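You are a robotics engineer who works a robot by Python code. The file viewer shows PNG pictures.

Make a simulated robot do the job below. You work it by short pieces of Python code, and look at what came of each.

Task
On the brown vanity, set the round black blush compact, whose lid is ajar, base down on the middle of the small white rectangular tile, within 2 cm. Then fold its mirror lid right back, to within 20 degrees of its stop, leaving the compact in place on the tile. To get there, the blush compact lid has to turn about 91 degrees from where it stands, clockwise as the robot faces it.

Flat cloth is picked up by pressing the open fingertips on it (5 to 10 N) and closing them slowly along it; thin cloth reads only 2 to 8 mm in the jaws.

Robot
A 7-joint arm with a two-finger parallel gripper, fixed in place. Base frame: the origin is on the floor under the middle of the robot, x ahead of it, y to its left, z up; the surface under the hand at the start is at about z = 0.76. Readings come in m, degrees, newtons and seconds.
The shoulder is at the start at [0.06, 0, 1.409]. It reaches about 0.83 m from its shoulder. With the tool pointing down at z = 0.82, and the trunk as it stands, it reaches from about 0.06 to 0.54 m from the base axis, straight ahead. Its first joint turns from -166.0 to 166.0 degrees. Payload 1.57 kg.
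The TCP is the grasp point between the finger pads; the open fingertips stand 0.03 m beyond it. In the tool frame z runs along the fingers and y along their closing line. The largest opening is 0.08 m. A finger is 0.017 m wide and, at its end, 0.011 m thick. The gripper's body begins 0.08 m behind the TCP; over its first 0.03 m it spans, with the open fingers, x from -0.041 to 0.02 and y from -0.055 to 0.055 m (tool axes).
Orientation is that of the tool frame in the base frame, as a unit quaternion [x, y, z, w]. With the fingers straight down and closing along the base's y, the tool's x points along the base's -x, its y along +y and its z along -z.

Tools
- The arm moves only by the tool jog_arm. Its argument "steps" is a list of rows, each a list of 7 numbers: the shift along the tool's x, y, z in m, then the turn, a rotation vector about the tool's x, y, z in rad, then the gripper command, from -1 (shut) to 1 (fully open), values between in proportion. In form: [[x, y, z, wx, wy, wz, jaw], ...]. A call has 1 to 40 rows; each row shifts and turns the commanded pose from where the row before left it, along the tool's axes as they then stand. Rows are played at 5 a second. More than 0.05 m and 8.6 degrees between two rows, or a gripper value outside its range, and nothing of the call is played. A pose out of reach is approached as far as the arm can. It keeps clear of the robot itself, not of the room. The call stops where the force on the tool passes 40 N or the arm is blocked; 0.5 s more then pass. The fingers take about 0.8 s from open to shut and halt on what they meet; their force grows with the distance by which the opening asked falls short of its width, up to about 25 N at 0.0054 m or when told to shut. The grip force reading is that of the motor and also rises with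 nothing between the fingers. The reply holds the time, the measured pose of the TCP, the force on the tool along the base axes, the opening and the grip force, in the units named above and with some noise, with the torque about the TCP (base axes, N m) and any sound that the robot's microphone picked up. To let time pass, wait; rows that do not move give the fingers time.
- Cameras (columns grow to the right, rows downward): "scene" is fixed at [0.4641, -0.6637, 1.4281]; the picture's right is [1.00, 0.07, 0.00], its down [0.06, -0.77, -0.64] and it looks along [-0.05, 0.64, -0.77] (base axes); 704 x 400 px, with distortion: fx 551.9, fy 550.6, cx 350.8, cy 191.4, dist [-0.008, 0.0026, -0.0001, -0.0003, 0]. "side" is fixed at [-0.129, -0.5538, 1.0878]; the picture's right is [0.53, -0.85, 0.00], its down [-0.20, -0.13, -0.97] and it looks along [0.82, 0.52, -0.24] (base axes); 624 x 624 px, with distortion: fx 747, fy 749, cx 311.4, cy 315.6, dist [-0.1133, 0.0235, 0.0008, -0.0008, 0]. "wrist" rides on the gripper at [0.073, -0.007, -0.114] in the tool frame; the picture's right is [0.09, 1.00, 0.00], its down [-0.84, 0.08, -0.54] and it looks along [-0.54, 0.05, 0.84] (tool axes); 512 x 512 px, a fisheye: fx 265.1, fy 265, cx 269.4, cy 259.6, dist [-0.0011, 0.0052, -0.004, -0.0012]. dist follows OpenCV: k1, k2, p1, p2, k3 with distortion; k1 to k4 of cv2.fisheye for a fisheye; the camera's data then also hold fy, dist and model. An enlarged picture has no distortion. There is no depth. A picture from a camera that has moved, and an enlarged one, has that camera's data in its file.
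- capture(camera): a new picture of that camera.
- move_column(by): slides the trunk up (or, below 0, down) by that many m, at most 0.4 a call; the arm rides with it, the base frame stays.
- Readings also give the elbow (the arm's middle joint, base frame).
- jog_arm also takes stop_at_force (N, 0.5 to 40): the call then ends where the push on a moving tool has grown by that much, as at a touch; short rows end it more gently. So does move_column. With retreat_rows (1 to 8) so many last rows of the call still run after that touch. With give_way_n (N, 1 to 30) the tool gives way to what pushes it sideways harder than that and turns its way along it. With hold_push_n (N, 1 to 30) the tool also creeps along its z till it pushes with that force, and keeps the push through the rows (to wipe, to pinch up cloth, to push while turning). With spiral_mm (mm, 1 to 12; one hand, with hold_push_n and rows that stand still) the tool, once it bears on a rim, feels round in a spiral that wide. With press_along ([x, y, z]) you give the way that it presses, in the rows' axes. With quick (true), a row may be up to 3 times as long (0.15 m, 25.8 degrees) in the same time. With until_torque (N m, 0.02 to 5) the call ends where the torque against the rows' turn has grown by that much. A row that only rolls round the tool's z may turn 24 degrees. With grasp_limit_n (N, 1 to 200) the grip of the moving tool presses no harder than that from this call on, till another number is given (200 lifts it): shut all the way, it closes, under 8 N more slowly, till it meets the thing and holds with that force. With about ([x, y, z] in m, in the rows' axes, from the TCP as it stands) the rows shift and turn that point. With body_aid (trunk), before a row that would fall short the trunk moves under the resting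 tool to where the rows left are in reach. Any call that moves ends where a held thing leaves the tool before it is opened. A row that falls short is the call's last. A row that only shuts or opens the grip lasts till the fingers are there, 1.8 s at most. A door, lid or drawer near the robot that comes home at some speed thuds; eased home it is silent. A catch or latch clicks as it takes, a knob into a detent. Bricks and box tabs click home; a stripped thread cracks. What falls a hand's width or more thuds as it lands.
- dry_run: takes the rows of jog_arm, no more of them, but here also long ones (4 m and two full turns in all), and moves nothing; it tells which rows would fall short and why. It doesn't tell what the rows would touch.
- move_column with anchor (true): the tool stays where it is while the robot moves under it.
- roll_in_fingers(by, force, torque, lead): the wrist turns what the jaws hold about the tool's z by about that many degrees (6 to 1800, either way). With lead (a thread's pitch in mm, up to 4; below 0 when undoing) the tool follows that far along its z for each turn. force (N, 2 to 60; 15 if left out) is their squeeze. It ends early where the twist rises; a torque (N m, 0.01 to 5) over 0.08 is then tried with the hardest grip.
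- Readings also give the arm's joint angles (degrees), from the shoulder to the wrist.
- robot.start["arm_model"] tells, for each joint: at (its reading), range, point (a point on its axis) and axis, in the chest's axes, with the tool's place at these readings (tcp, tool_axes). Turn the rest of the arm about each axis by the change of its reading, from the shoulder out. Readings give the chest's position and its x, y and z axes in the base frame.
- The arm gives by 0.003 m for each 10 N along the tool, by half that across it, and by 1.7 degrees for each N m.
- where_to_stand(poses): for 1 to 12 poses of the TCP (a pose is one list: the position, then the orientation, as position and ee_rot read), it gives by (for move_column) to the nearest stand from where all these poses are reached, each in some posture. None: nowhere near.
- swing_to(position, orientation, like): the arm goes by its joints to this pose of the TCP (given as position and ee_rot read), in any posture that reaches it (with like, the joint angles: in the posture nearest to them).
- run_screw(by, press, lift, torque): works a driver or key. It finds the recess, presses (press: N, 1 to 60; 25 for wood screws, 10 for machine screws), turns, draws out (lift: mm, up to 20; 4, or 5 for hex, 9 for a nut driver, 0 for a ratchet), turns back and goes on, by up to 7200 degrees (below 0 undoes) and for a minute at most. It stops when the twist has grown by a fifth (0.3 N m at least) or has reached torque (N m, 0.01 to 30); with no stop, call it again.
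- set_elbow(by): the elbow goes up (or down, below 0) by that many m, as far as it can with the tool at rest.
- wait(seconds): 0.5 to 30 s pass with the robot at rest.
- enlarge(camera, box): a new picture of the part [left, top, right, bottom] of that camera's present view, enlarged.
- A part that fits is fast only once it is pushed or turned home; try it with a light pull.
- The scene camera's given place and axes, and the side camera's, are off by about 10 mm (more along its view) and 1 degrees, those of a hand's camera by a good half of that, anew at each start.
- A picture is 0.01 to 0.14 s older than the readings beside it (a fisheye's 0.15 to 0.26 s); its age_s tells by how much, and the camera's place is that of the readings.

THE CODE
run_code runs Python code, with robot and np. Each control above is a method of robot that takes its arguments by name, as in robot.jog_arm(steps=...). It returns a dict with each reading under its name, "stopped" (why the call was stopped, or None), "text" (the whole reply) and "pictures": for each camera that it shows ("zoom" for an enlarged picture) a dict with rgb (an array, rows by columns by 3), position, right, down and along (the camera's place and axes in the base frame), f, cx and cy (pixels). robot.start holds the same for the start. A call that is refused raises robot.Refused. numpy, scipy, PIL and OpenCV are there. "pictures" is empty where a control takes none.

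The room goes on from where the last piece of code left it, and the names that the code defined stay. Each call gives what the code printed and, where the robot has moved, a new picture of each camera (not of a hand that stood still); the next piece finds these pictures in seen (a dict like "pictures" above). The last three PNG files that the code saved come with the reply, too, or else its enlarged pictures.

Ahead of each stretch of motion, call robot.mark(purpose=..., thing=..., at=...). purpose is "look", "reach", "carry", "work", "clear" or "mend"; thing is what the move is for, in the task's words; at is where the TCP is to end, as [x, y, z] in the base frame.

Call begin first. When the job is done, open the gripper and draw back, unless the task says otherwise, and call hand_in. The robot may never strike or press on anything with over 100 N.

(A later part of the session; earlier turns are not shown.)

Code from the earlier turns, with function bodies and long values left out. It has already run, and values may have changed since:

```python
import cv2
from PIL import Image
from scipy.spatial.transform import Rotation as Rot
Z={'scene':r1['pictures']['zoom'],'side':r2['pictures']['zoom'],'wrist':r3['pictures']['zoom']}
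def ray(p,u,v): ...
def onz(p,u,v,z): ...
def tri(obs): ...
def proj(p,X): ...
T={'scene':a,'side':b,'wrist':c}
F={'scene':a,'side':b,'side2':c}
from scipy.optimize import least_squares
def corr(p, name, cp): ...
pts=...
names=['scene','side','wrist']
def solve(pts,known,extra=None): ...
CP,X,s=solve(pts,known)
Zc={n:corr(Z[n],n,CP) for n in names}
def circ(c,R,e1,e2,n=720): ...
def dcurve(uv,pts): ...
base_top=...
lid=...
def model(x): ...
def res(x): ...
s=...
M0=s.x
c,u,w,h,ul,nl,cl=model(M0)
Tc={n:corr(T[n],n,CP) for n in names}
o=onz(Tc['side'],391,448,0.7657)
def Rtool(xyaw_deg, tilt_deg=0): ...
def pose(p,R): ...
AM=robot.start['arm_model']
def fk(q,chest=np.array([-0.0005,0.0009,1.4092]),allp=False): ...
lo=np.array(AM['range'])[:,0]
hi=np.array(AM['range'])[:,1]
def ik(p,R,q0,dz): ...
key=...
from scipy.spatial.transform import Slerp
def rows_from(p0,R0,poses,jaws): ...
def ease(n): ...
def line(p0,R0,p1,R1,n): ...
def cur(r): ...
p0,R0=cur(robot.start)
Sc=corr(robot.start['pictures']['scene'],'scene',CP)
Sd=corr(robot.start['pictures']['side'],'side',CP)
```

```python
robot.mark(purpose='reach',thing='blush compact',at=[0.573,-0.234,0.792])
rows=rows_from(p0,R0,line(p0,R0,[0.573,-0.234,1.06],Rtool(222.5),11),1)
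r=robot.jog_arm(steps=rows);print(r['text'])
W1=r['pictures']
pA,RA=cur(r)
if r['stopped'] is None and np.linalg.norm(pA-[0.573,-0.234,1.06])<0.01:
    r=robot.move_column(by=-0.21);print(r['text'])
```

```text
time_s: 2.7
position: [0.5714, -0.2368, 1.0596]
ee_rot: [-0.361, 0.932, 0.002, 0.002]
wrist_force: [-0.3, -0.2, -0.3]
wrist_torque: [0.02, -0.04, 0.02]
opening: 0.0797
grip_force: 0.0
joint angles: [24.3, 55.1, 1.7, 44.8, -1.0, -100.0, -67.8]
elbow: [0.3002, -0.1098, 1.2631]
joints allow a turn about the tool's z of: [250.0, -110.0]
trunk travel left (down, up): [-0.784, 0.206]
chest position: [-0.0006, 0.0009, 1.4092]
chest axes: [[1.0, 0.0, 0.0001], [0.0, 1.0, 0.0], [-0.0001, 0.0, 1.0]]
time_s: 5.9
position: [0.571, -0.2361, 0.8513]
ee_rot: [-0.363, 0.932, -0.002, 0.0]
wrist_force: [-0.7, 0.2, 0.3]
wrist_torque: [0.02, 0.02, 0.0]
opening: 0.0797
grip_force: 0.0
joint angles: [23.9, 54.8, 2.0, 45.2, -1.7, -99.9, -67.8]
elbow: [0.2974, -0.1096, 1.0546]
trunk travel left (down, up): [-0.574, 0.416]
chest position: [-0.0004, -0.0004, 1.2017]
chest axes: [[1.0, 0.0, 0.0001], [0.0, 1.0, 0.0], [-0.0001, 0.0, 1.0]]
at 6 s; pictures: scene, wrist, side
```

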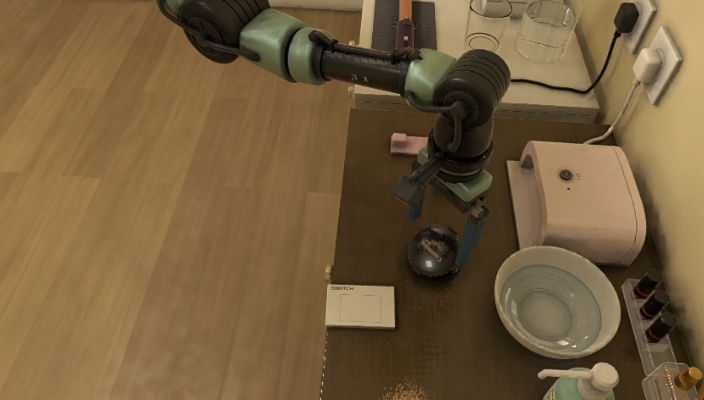

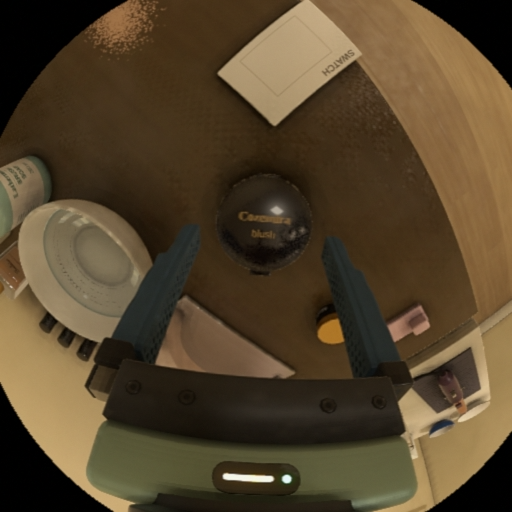

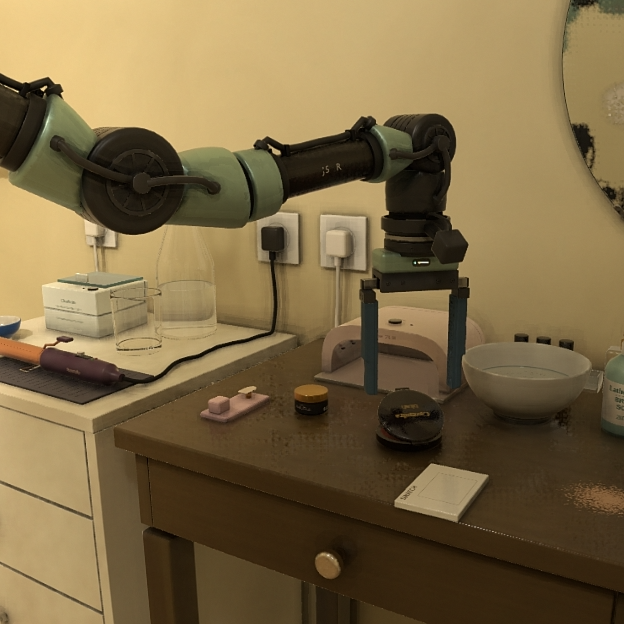

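```python
rH=r
pH,RH=cur(r)
H={'side':robot.enlarge(camera='side',box=[345,335,475,465])['pictures']['zoom'],
   'scene':robot.enlarge(camera='scene',box=[385,190,505,295])['pictures']['zoom'],
   'wrist':robot.enlarge(camera='wrist',box=[175,140,355,320])['pictures']['zoom']}
def tips(p,R,op):
    return {(sx,sy,o):p+R@np.array([sx*0.0085,sy*(op/2+o*0.010),0.03]) for sx in(-1,1) for sy in(-1,1) for o in (0,1)}
def show(pic,name,curves=(),points=(),fn=None,sc=2):
    a=np.clip((pic['rgb']/255.)**0.55*1.15,0,1)
    im=np.ascontiguousarray(np.array(Image.fromarray((a*255).astype(np.uint8)).resize((a.shape[1]*sc,a.shape[0]*sc),Image.LANCZOS)))
    q=corr(pic,name,CP)
    for cv in curves:
        uv=(proj(q,cv)+0.5)*sc-0.5
        for p in uv[::max(1,len(uv)//90)]: cv2.circle(im,tuple(int(round(v)) for v in p),1,(0,255,0),-1)
    for X_ in points:
        p=(proj(q,X_)[0]+0.5)*sc-0.5; cv2.circle(im,tuple(int(round(v)) for v in p),2,(255,0,0),-1)
    Image.fromarray(im).save(fn or f'o_{name}.png')
c,u,w,h,ul,nl,cl=model(M0)
for n in names: show(H[n],n,[circ(c,M0[3],u,w),circ(cl,M0[6],ul,w)],list(tips(pH,RH,0.0797).values())+[h])
```

```text
at 6 s; pictures: o_scene.png, o_side.png, o_wrist.png
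```

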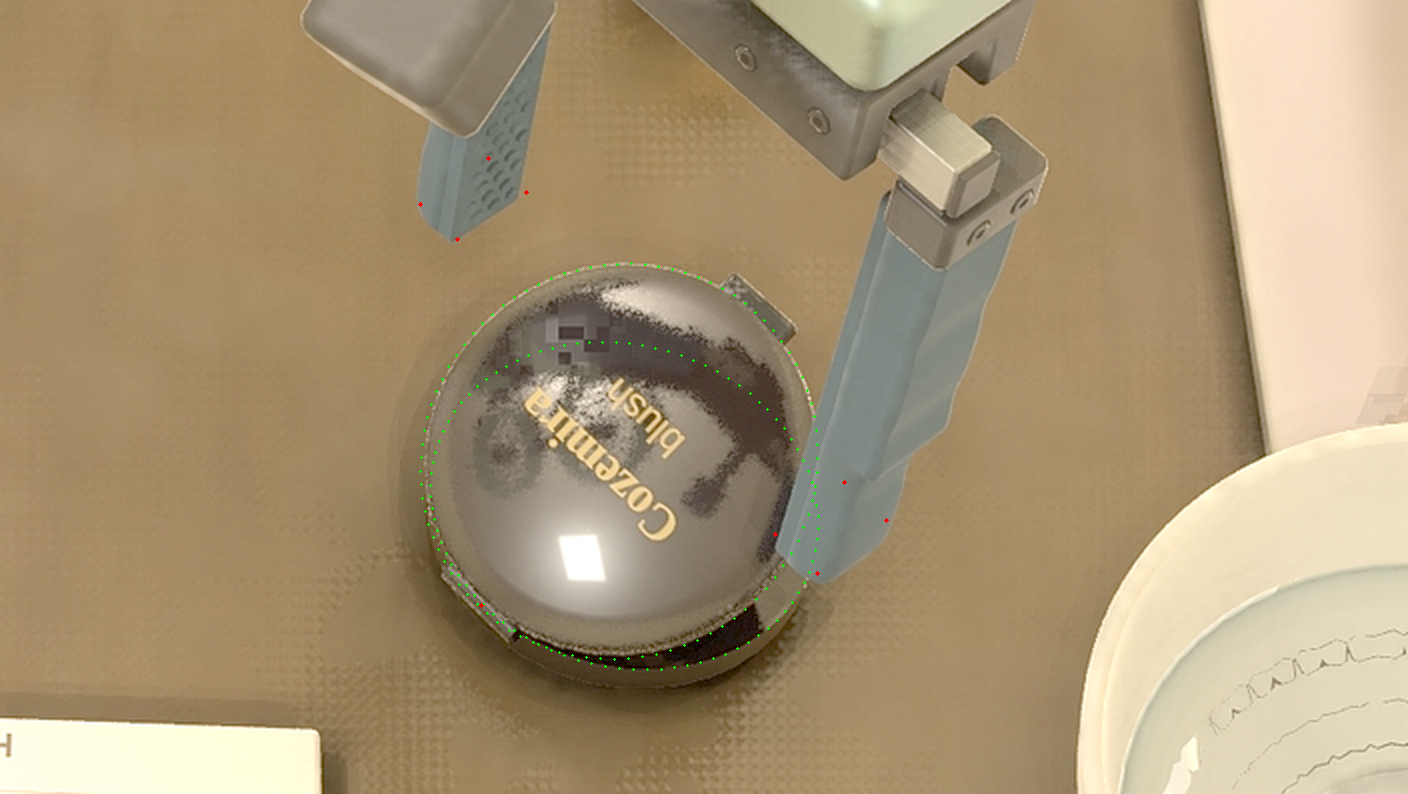

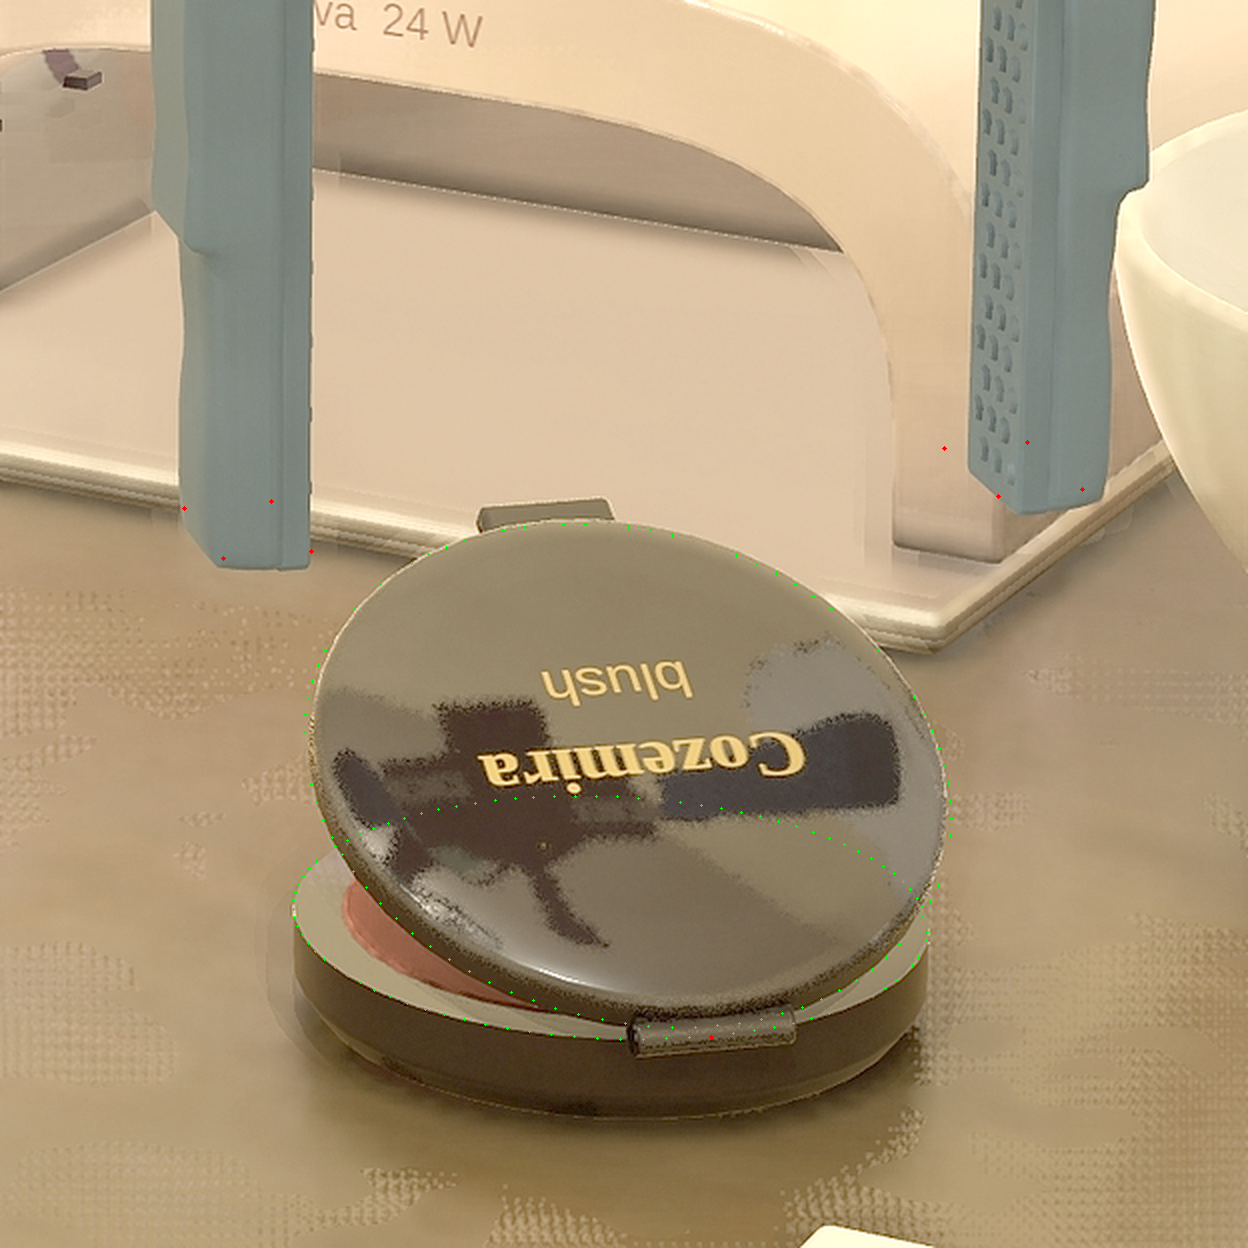

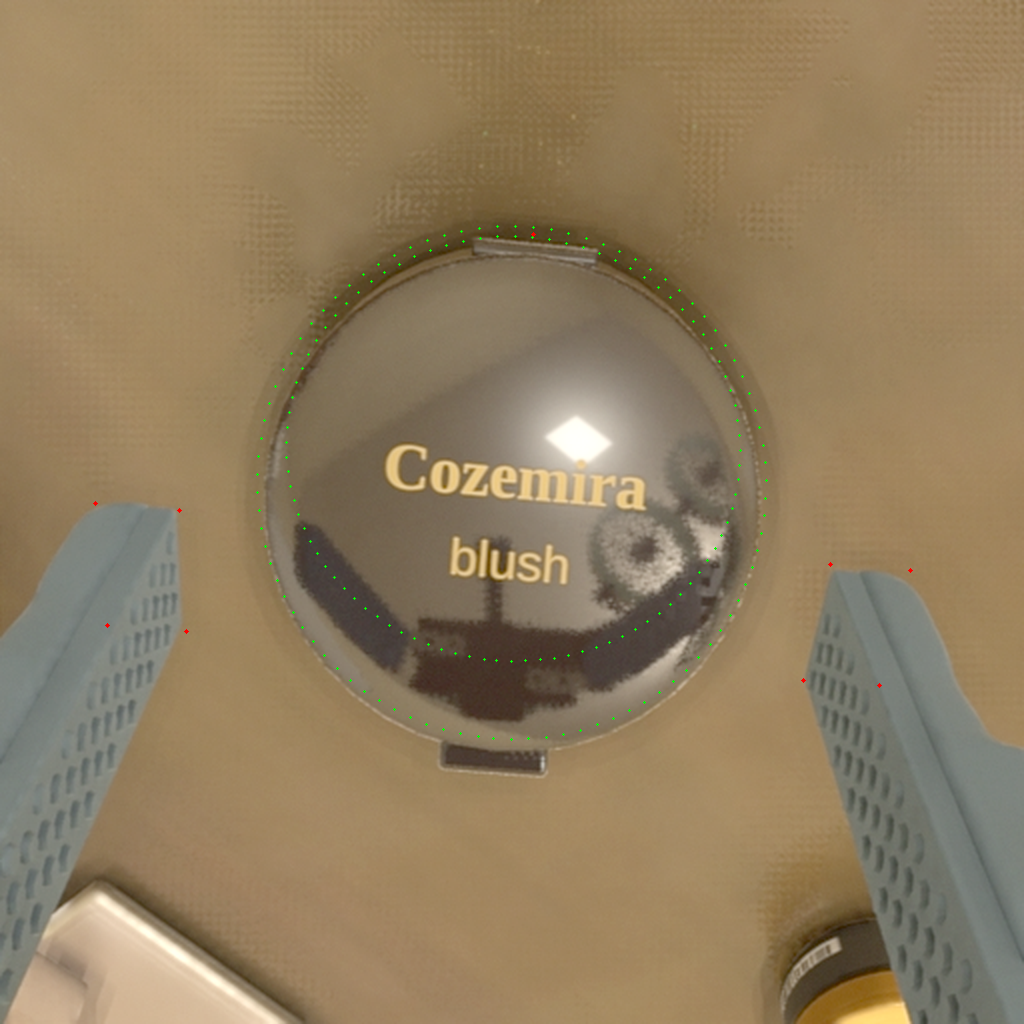

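```python
HT=robot.enlarge(camera='wrist',box=[210,0,370,135])['pictures']['zoom']
show(HT,'wrist',[],[X[k] for k in('t1','t2','t3','t4')],fn='o_tile.png')
```

```text
at 6 s; pictures: o_tile.png
```

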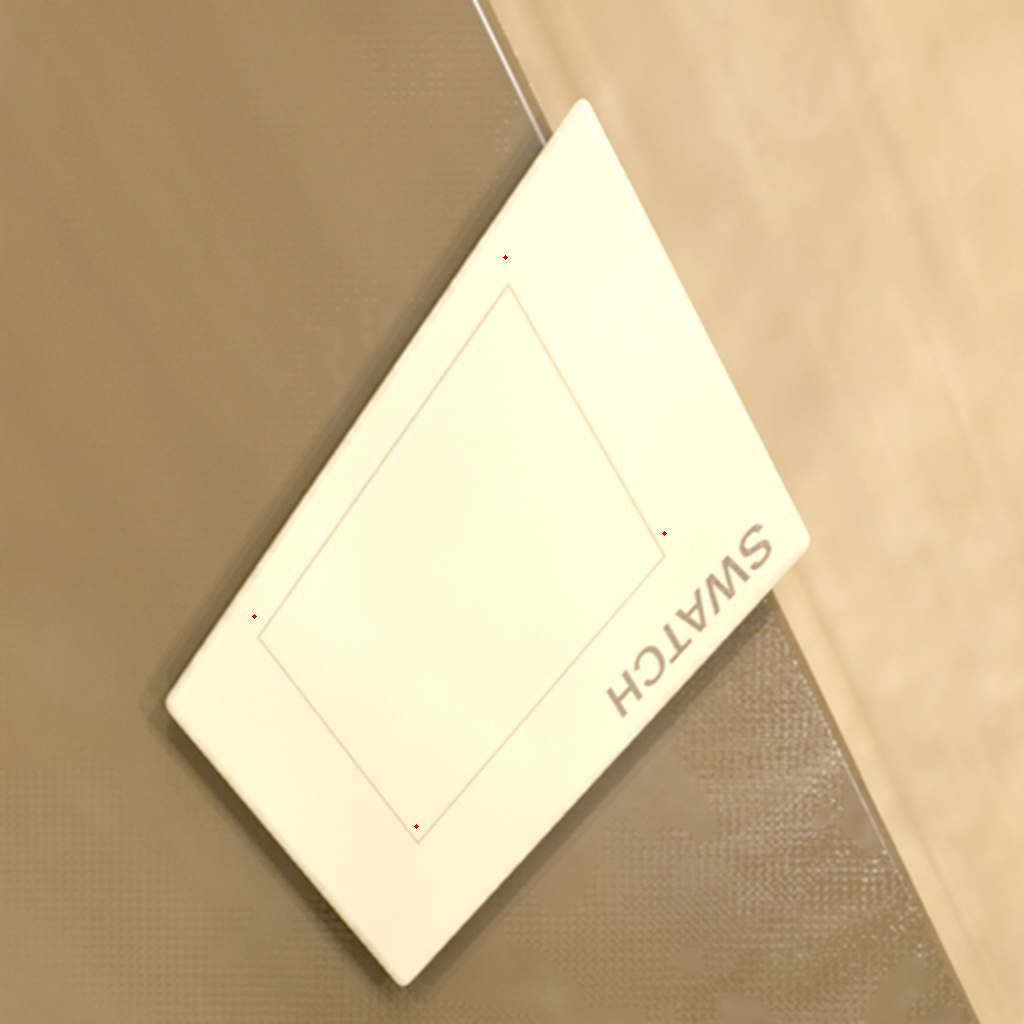

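```python
def hv(u,v): return (u+0.5)/2-0.5,(v+0.5)/2-0.5
pts['t1'].append(('wrist',HT,*hv(665,556)));pts['t2'].append(('wrist',HT,*hv(418,843)))
pts['t3'].append(('wrist',HT,*hv(258,637)));pts['t4'].append(('wrist',HT,*hv(508,284)))
pts['tab'].append(('wrist',H['wrist'],*hv(494,768)));pts['hinge'].append(('wrist',H['wrist'],*hv(535,251)))
pts['idot']=[('wrist',H['wrist'],*hv(581,467)),('side',H['side'],*hv(573,790)),('scene',Z['scene'],*hv(614,385))]
def tp(p,R,sx,sy,o,op=0.0817): return p+R@np.array([sx*0.008,sy*(op/2+o*0.0095),0.03])
known2=[]
pS,RS=cur(robot.start)
# sx=+1 is camera side; start: tool x=-X, tool y=+Y
known2+=[('side',F['side'],187,551,tp(pS,RS,1,1,0)),('side',F['side'],238,543,tp(pS,RS,-1,1,0)),('side',F['side'],434,579,tp(pS,RS,1,-1,0)),
 ('scene',F['scene'],274,183,tp(pS,RS,1,-1,1)),('scene',F['scene'],314,184,tp(pS,RS,-1,-1,1)),
 ('side',H['side'],*hv(309,568),tp(pH,RH,1,1,0)),('side',H['side'],*hv(1020,514),tp(pH,RH,1,-1,0)),('side',H['side'],*hv(968,470),tp(pH,RH,-1,-1,0)),
 ('scene',H['scene'],*hv(453,241),tp(pH,RH,1,1,0)),('scene',H['scene'],*hv(517,199),tp(pH,RH,-1,1,0)),('scene',H['scene'],*hv(777,550),tp(pH,RH,1,-1,0)),('scene',H['scene'],*hv(820,586),tp(pH,RH,1,-1,1)),
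 ('wrist',H['wrist'],*hv(175,510),tp(pH,RH,1,-1,0)),('wrist',H['wrist'],*hv(182,620),tp(pH,RH,-1,-1,0)),('wrist',H['wrist'],*hv(834,571),tp(pH,RH,1,1,0)),('wrist',H['wrist'],*hv(807,678),tp(pH,RH,-1,1,0))]
def solve(pts,known):
    keys=list(pts)
    x0=np.concatenate([np.zeros(18)]+[tri([(p,u,v) for n,p,u,v in pts[k]])[0] for k in keys])
    def res(x):
        cp={n:x[6*i:6*i+6] for i,n in enumerate(names)}
        r=[]
        for n in names:
            s=0.6 if n=='wrist' else 1
            r+=list(cp[n][:3]/(np.array([.007,.007,.012])*s))+list(cp[n][3:]/(np.radians(0.8)*s))
        X={k:x[18+3*i:21+3*i] for i,k in enumerate(keys)}
        for k in keys:
            for n,p,u,v in pts[k]:
                r+=list((proj(corr(p,n,cp),X[k])[0]-[u,v])/(2.0 if k in('t1','t2','t3','t4','idot') else 4))
        for n,p,u,v,Xk in known:
            r+=list((proj(corr(p,n,cp),np.array(Xk))[0]-[u,v])/3)
        zs=[X[k][2] for k in ('t1','t2','t3','t4')]
        r+=list((np.array(zs)-np.mean(zs))/0.0003)
        return np.array(r)
    s=least_squares(res,x0,x_scale=0.01)
    return {n:s.x[6*i:6*i+6] for i,n in enumerate(names)},{k:s.x[18+3*i:21+3*i] for i,k in enumerate(keys)},s
CP,X,s=solve(pts,known2)
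print(CP);print(X);print(s.cost,np.round(s.fun,1))
Zc={n:corr(Z[n],n,CP) for n in names};Hc={n:corr(H[n],n,CP) for n in names}
lidH=[(267,480),(300,372),(400,285),(680,310),(757,500),(720,640),(600,736),(400,725),(300,630)]
def res2(x):
    c,u,w,h,ul,nl,cl=model(x)
    return np.concatenate([res(x),dcurve(proj(Hc['wrist'],circ(cl,x[6],ul,w)),np.array(lidH)/2-0.25),proj(Hc['wrist'],h)[0]-hv(535,251)])
s=least_squares(res2,M0,x_scale=[.01]*4+[.2,.2,.01,.01,.01]);M0=s.x
print(s.x,np.degrees(s.x[4:6]),np.round(s.fun,1))
c,u,w,h,ul,nl,cl=model(M0);print(c,h,cl,'in tool',RH.T@(c-pH),RH.T@(cl-pH))
print('tile',np.mean([X[k] for k in('t1','t2','t3','t4')],0))
for z in (0.759,0.760,0.761,0.762,0.763):
    print(z,np.round(dcurve(proj(Zc['side'],circ(np.array([c[0],c[1],z]),M0[3]-0.002,u,w)),np.array([(620,1021),(400,990),(850,993)])/2),1))
```

```text
{'scene': array([ 0.008 ,  0.001 ,  0.0067, -0.006 ,  0.021 , -0.0101]), 'side': array([ 0.0002,  0.0013,  0.0127,  0.0035, -0.0014,  0.0094]), 'wrist': array([ 0.0058, -0.0049, -0.0098, -0.0002,  0.0031, -0.0053])}
{'t1': array([ 0.4487, -0.2992,  0.7679]), 't2': array([ 0.5024, -0.2971,  0.7679]), 't3': array([ 0.5039, -0.3359,  0.7679]), 't4': array([ 0.4503, -0.338 ,  0.768 ]), 'n1': array([ 0.5672, -0.0042,  0.778 ]), 'n2': array([ 0.5669, -0.0171,  0.7784]), 'jar': array([ 0.5989, -0.0913,  0.7863]), 'cube': array([ 0.5226, -0.0102,  0.7825]), 'tab': array([ 0.5955, -0.2124,  0.8111]), 'hinge': array([ 0.5478, -0.2564,  0.7728]), 'idot': array([ 0.5593, -0.2335,  0.7924])}
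9.122449780207178 [ 1.1  0.1  0.6 -0.4  1.5 -0.7  0.   0.2  1.1  0.2 -0.1  0.7  1.4 -1.2
 -1.4 -0.   0.4 -0.6 -0.1 -0.1  0.  -0.1 -0.  -0.1 -0.1 -0.  -0.4 -0.1
  0.3 -0.3  0.5 -0.1  0.   0.   0.2 -0.1  0.   0.1 -0.2 -0.1  0.1 -0.
  0.1  0.1 -0.1  0.3 -0.1  0.1 -0.   0.1 -0.1  0.1 -0.2  0.1 -0.1  0.3
 -0.1 -0.3  0.6 -0.   0.3 -0.3 -0.  -0.1  0.1  0.1 -0.1  0.4 -0.2 -0.2
  0.   0.1  0.1 -0.3 -0.2  0.3 -0.3  0.3 -0.1 -0.1  0.2 -0.   0.  -0.
  0.1 -0.1  0.3 -0.8 -0.2 -0.2  0.9 -0.1  0.3  0.1 -0.2 -0.4  0.   0.3
  0.3 -0.2 -0.3  0.3  0.   0.  -0.2  0.1  0.  -0.1 -0.3  0.4 -0.2  0.2
  0.  -0.1 -0.4  0.2 -0.1  0.2 -0.2  0.8  0.  -0.2  0.2 -0.1 -0.1 -0.1
 -0.   0.3]
[ 0.575  -0.2311  0.7718  0.0359  0.7462  0.5206  0.0363  0.0366  0.0018] [42.7531 29.8289] [-0.3  0.5  0.9  0.9  0.6  0.5  0.   0.2  0.2  0.2  0.  -0.6 -1.7 -1.4
  0.1  0.6  0.3 -3.  -2.5 -0.4 -0.1 -1.   0.7 -0.4  2.2  1.   0.9 -0.1
 -1.7 -1.4 -2.5  0.8  1.   1.5 -0.8 -2.2 -1.4  0.1 -0.6 -0.3  0.8  0.7
 -0.1  0.6  0.4 -2.4 -2.5  1.8 -0.7 -1.4 -2.2 -2.5  0.3 -1.2 -2.1 -1.8
  4.4  1.5  0.4  1.   0.5  3.8 -1.4  3.3  0.9  0.3 -0.7 -0.3  0.7  0.5]
[ 0.575  -0.2311  0.7718] [ 0.5481 -0.2559  0.7718] [ 0.5707 -0.235   0.7916] in tool [-0.0064  0.0013  0.0795] [-0.0006  0.0012  0.0597]
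tile [ 0.4763 -0.3176  0.7679]
0.759 [13.7 12.8 14.4]
0.76 [8.2 7.6 9.3]
0.761 [2.7 2.3 4. ]
0.762 [-2.8 -3.  -1.2]
0.763 [-8.3 -8.3 -6.4]
at 6 s; pictures: none, as the robot has not moved
```

```python
G=np.array([0.5732,-0.2327,0.7938]);RG=Rtool(222.7)
path=line(pH,RH,[G[0],G[1],0.83],RG,2)+[(np.array([G[0],G[1],z]),RG) for z in (0.818,0.807,0.799,G[2])]
rows=rows_from(pH,RH,path,1)
print(robot.dry_run(steps=rows)['text'])
r=robot.jog_arm(steps=rows,stop_at_force=4);print(r['text'])
pG,RGm=cur(r)
H2={'side':robot.enlarge(camera='side',box=[350,360,470,480])['pictures']['zoom'],
   'wrist':robot.enlarge(camera='wrist',box=[165,170,365,370])['pictures']['zoom']}
for n in H2: show(H2[n],n,[circ(c,M0[3],u,w),circ(cl,M0[6],ul,w)],list(tips(pG,RGm,0.0817).values())+[h])
```

```text
every row is in reach
time_s: 8.7
position: [0.5745, -0.2315, 0.7918]
ee_rot: [-0.363, 0.932, 0.002, 0.0]
wrist_force: [0.0, 0.1, 0.3]
wrist_torque: [0.01, -0.02, -0.01]
opening: 0.0797
grip_force: 0.0
joint angles: [23.8, 56.6, 2.0, 30.8, -1.4, -87.5, -67.3]
elbow: [0.304, -0.1103, 1.062]
joints allow a turn about the tool's z of: [250.0, -110.0]
trunk travel left (down, up): [-0.574, 0.416]
chest position: [-0.0003, -0.0004, 1.2018]
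chest axes: [[1.0, 0.0, 0.0], [0.0, 1.0, 0.0], [0.0, 0.0, 1.0]]
at 9 s; pictures: scene, wrist, side, o_side.png, o_wrist.png
```

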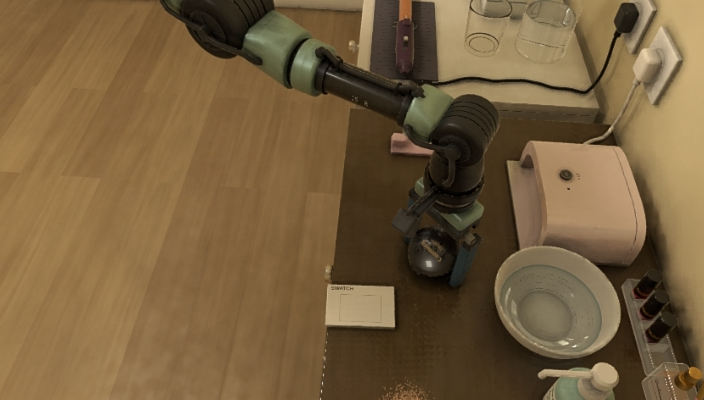

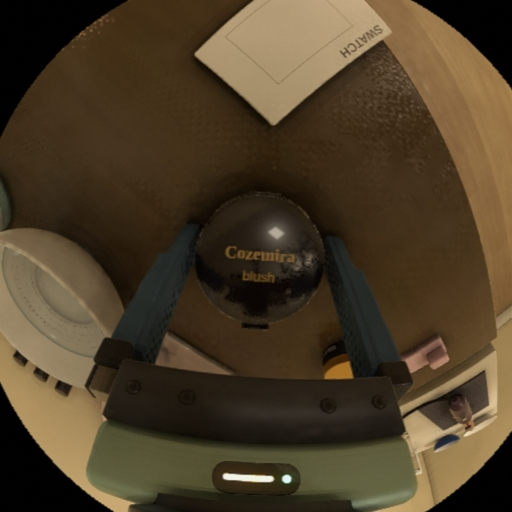

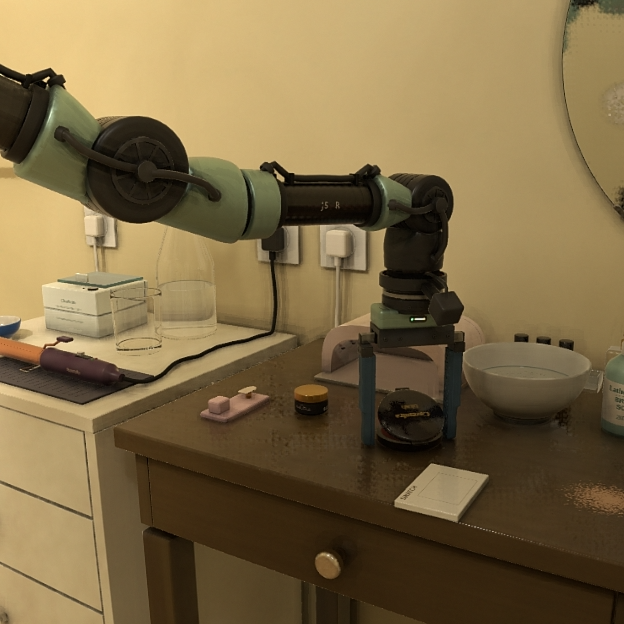

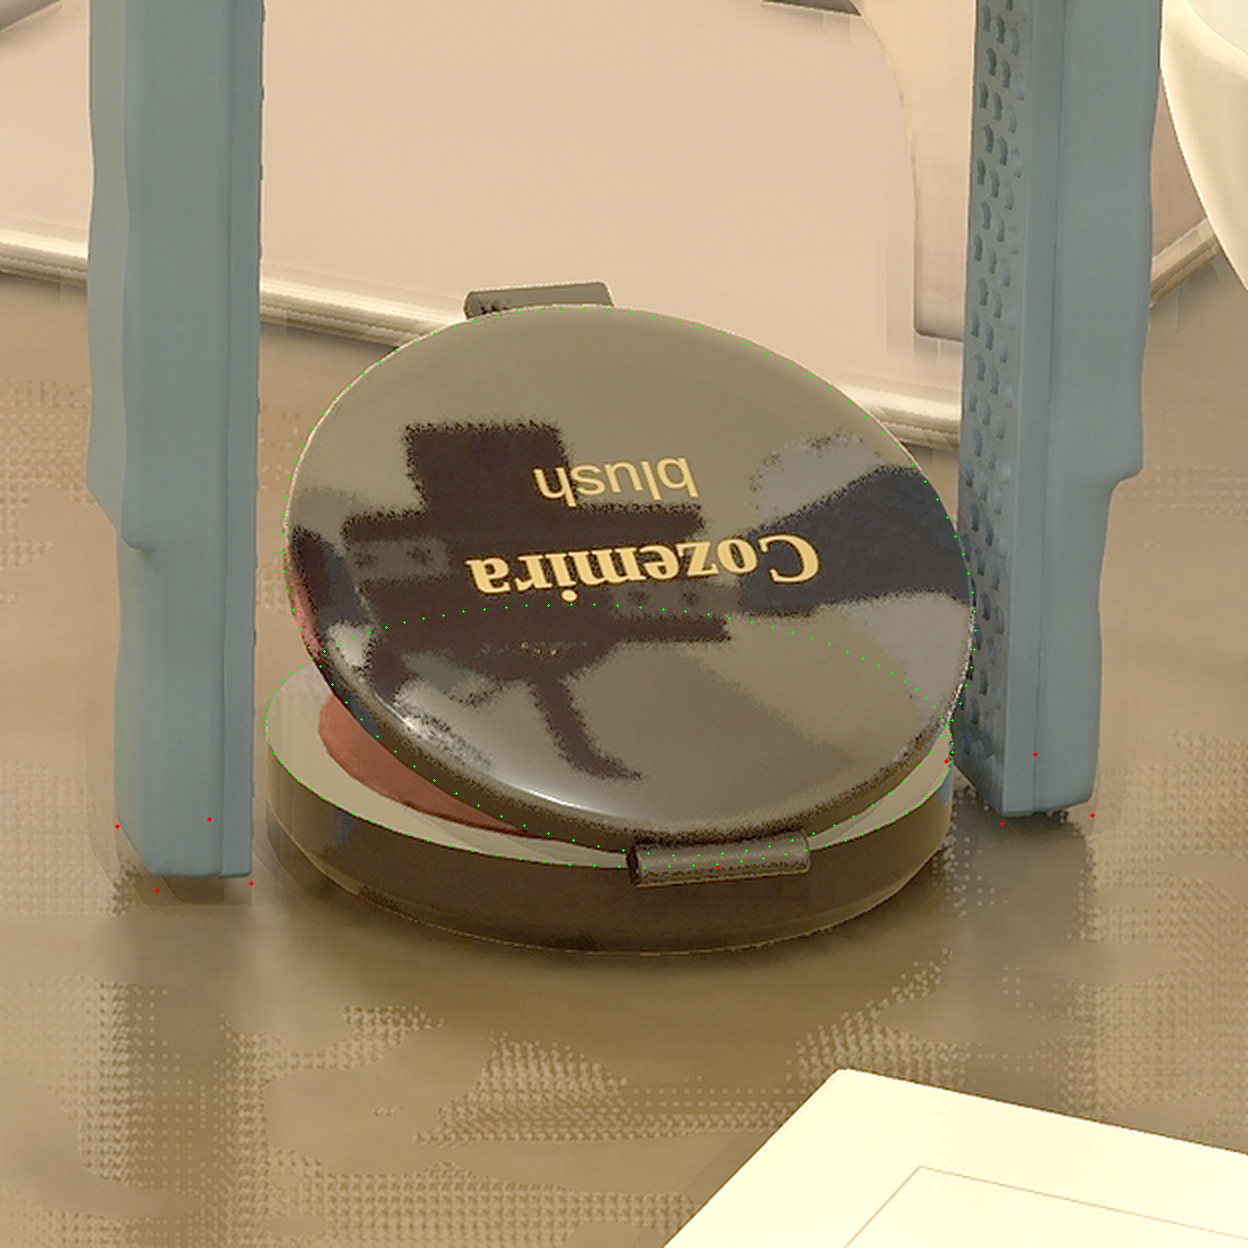

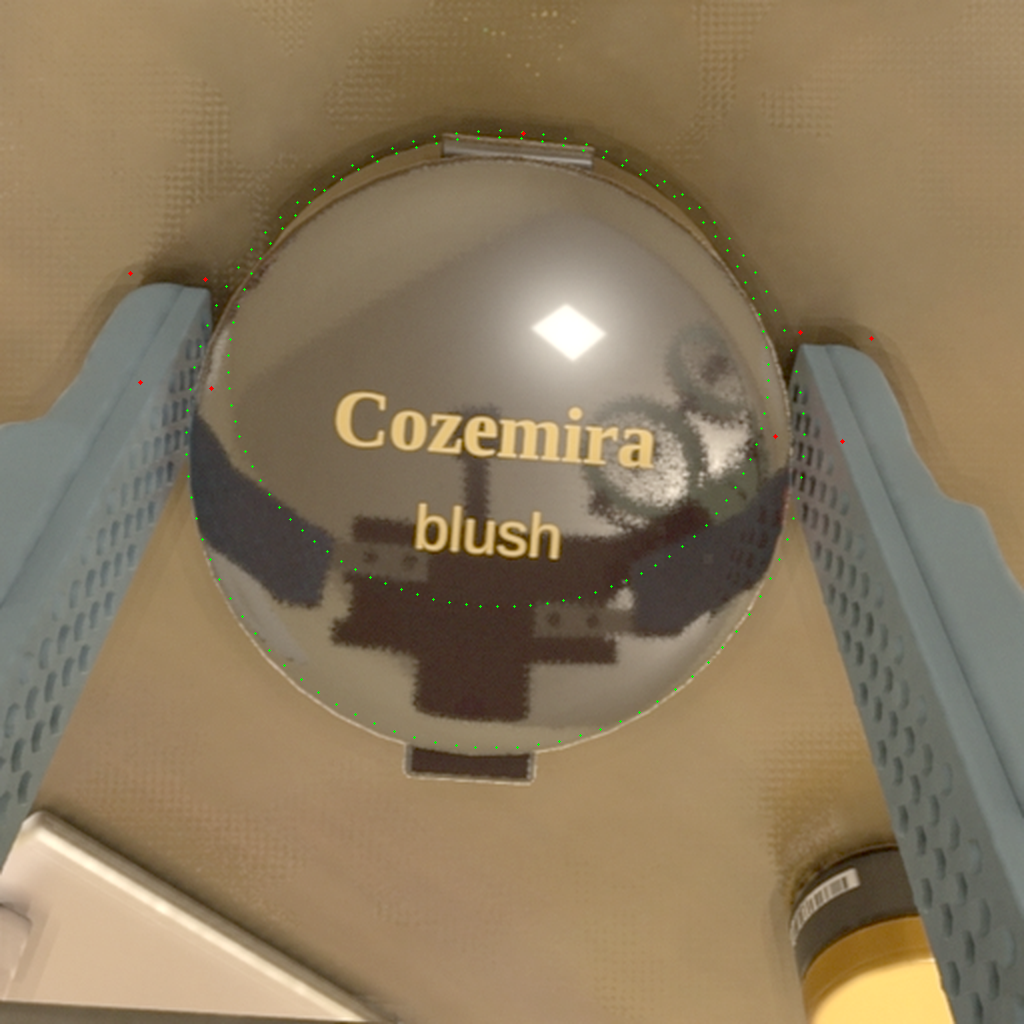

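```python
r=robot.jog_arm(steps=[[0,0,0,0,0,0,-1]],grasp_limit_n=10);print(r['text'])
pG,RGm=cur(r)
H2={'side':robot.enlarge(camera='side',box=[350,360,470,480])['pictures']['zoom']}
for n in H2: show(H2[n],n,[circ(c,M0[3],u,w),circ(cl,M0[6],ul,w)],[h])
```

```text
time_s: 9.6
position: [0.5746, -0.2315, 0.7918]
ee_rot: [-0.363, 0.932, 0.002, 0.0]
wrist_force: [-0.2, 0.0, -0.5]
mean force: [0.35, 0.0, 0.3]
wrist_torque: [0.0, -0.04, 0.01]
opening: 0.0715
grip_force: 9.2
joint angles: [23.8, 56.5, 2.0, 30.8, -1.5, -87.5, -67.3]
elbow: [0.304, -0.1103, 1.062]
joints allow a turn about the tool's z of: [250.0, -110.0]
trunk travel left (down, up): [-0.574, 0.416]
chest position: [-0.0003, -0.0004, 1.2018]
chest axes: [[1.0, 0.0, 0.0], [0.0, 1.0, 0.0], [0.0, 0.0, 1.0]]
at 10 s; pictures: scene, wrist, side, o_side.png
```

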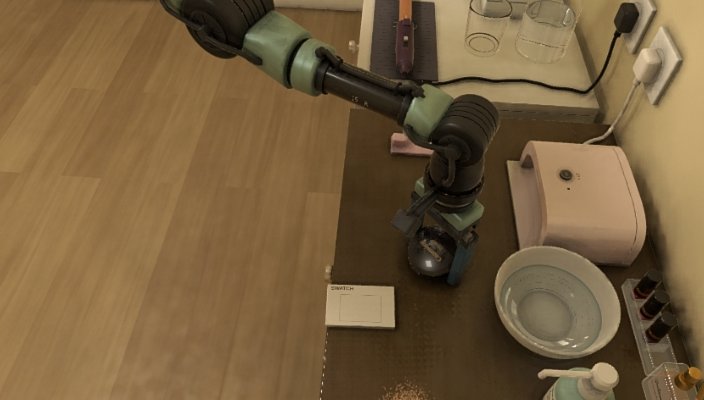

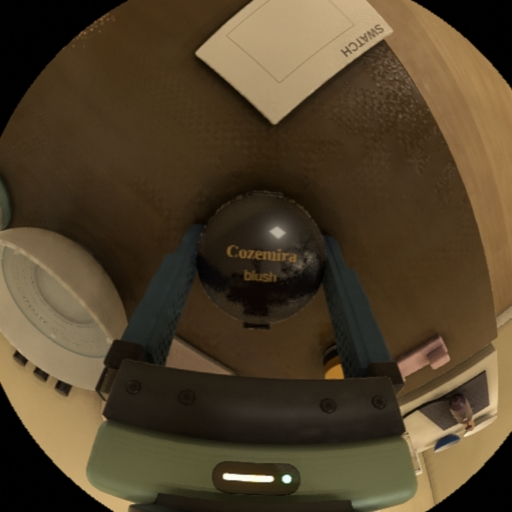

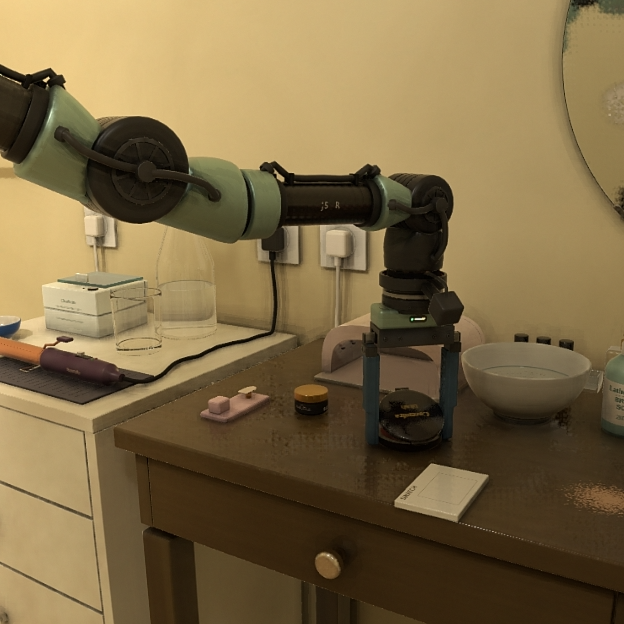

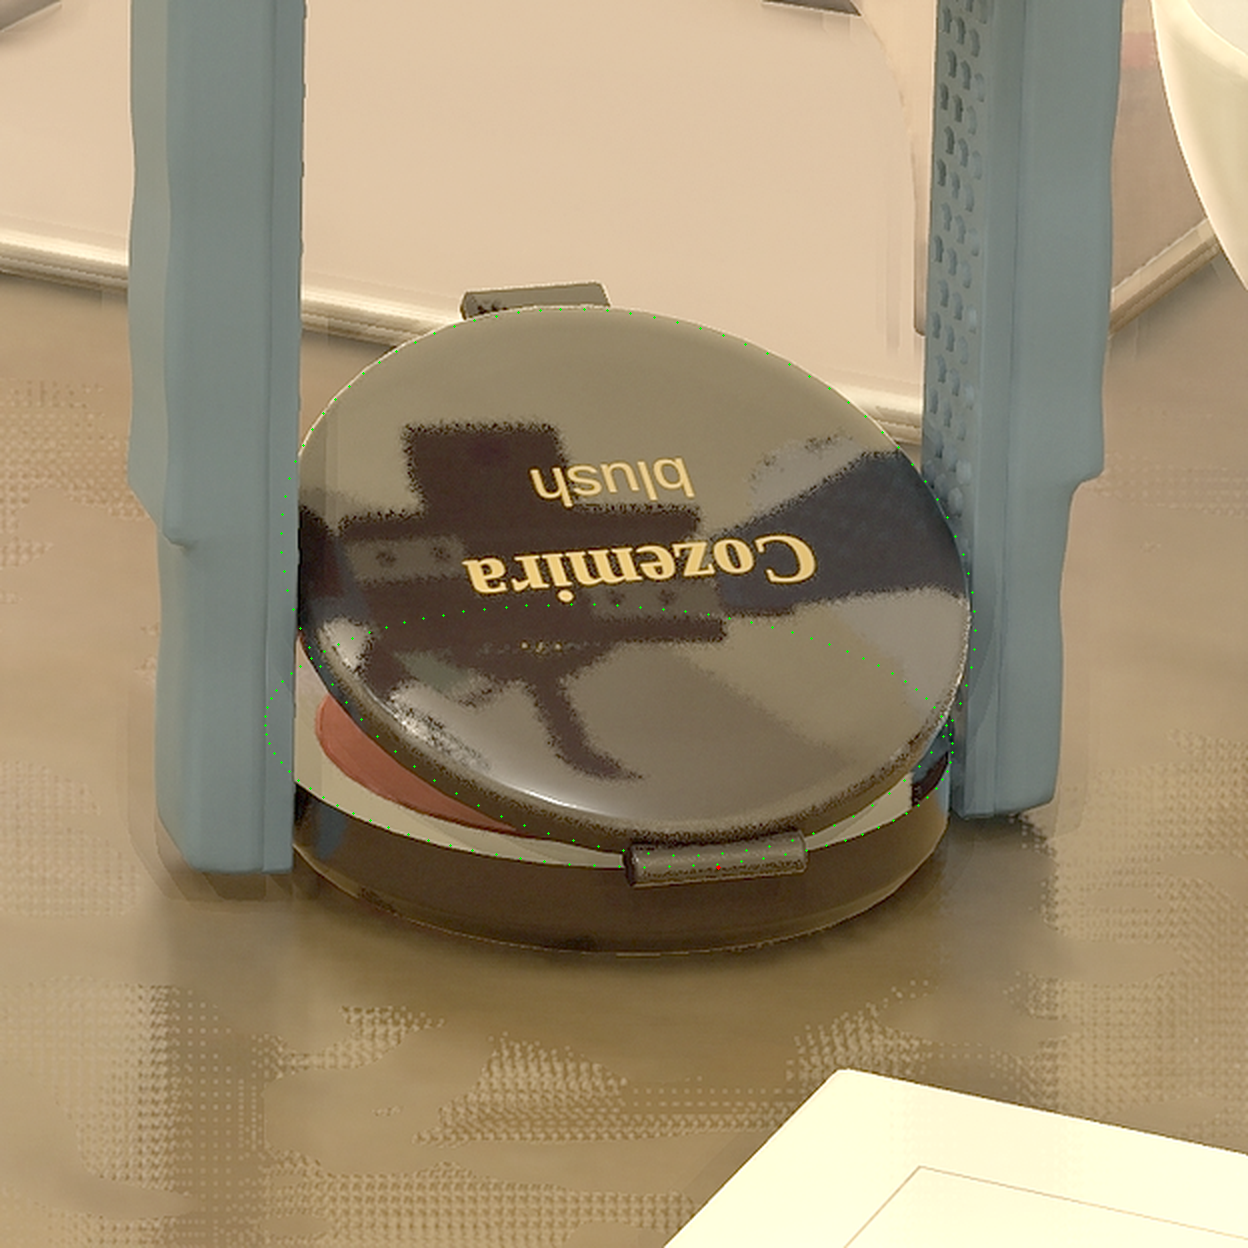

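```python
TILE=np.mean([X[k] for k in('t1','t2','t3','t4')],0)
PL=np.array([TILE[0],TILE[1]+0.004,0.7982]);RP=Rtool(272)
robot.mark(purpose='carry',thing='blush compact onto the white tile',at=[float(v) for v in PL])
def bez(Pc,t):
    Pc=[np.array(p,float) for p in Pc]
    while len(Pc)>1: Pc=[a+(b-a)*t for a,b in zip(Pc[:-1],Pc[1:])]
    return Pc[0]
n=12;sl=Slerp([0,1],Rot.from_matrix([RGm,RP]))
E=PL+[0,0,0.008]
path=[]
for t in ease(n):
    t=min(t,1);s_=3*t*t-2*t**3
    path.append((bez([pG,pG+[0,0,0.055],E+[0,0,0.035],E],t),sl(min(s_,1)).as_matrix()))
rows=rows_from(pG,RGm,path,-1)
print(np.round([p for p,_ in path],4))
print(robot.dry_run(steps=rows)['text'])
r=robot.jog_arm(steps=rows);print(r['text'])
pC,RC=cur(r)
H2={'side':robot.enlarge(camera='side',box=[375,410,505,540])['pictures']['zoom'],
    'scene':robot.enlarge(camera='scene',box=[300,255,420,345])['pictures']['zoom']}
def moved(x,pa,Ra,pb,Rb):
    c,u,w,h,ul,nl,cl=model(x);D=Rb@Ra.T
    return pb+D@(c-pa),D@u,D@w,pb+D@(h-pa),D@ul,D@nl,pb+D@(cl-pa)
c,u,w,h,ul,nl,cl=moved(M0,pG,RGm,pC,RC)
for n in H2: show(H2[n],n,[circ(c,M0[3],u,w),circ(cl,M0[6],ul,w)],[h,TILE])
print(c)
```

```text
[[ 0.5738 -0.2321  0.7998]
 [ 0.5707 -0.2348  0.8091]
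 [ 0.5641 -0.2403  0.8181]
 [ 0.5538 -0.2488  0.8255]
 [ 0.5405 -0.26    0.8306]
 [ 0.5255 -0.2725  0.8328]
 [ 0.5104 -0.2851  0.832 ]
 [ 0.4971 -0.2962  0.8288]
 [ 0.4868 -0.3048  0.8236]
 [ 0.4802 -0.3103  0.8175]
 [ 0.4771 -0.3129  0.8114]
 [ 0.4763 -0.3136  0.8062]]
every row is in reach
time_s: 12.3
position: [0.4753, -0.3149, 0.8066]
ee_rot: [0.72, -0.694, -0.001, -0.001]
wrist_force: [0.0, -0.2, -0.5]
wrist_torque: [0.02, -0.01, 0.0]
opening: 0.0714
grip_force: 9.4
joint angles: [40.8, 41.8, -6.8, 60.7, 4.7, -102.4, -126.9]
elbow: [0.2286, -0.1421, 0.997]
joints allow a turn about the tool's z of: [320.0, -50.0]
trunk travel left (down, up): [-0.574, 0.416]
chest position: [-0.0003, -0.0005, 1.2018]
chest axes: [[1.0, 0.0, 0.0], [0.0, 1.0, 0.0001], [0.0, -0.0001, 1.0]]
[ 0.4753 -0.3143  0.7866]
at 12 s; pictures: scene, wrist, side, o_side.png, o_scene.png
```

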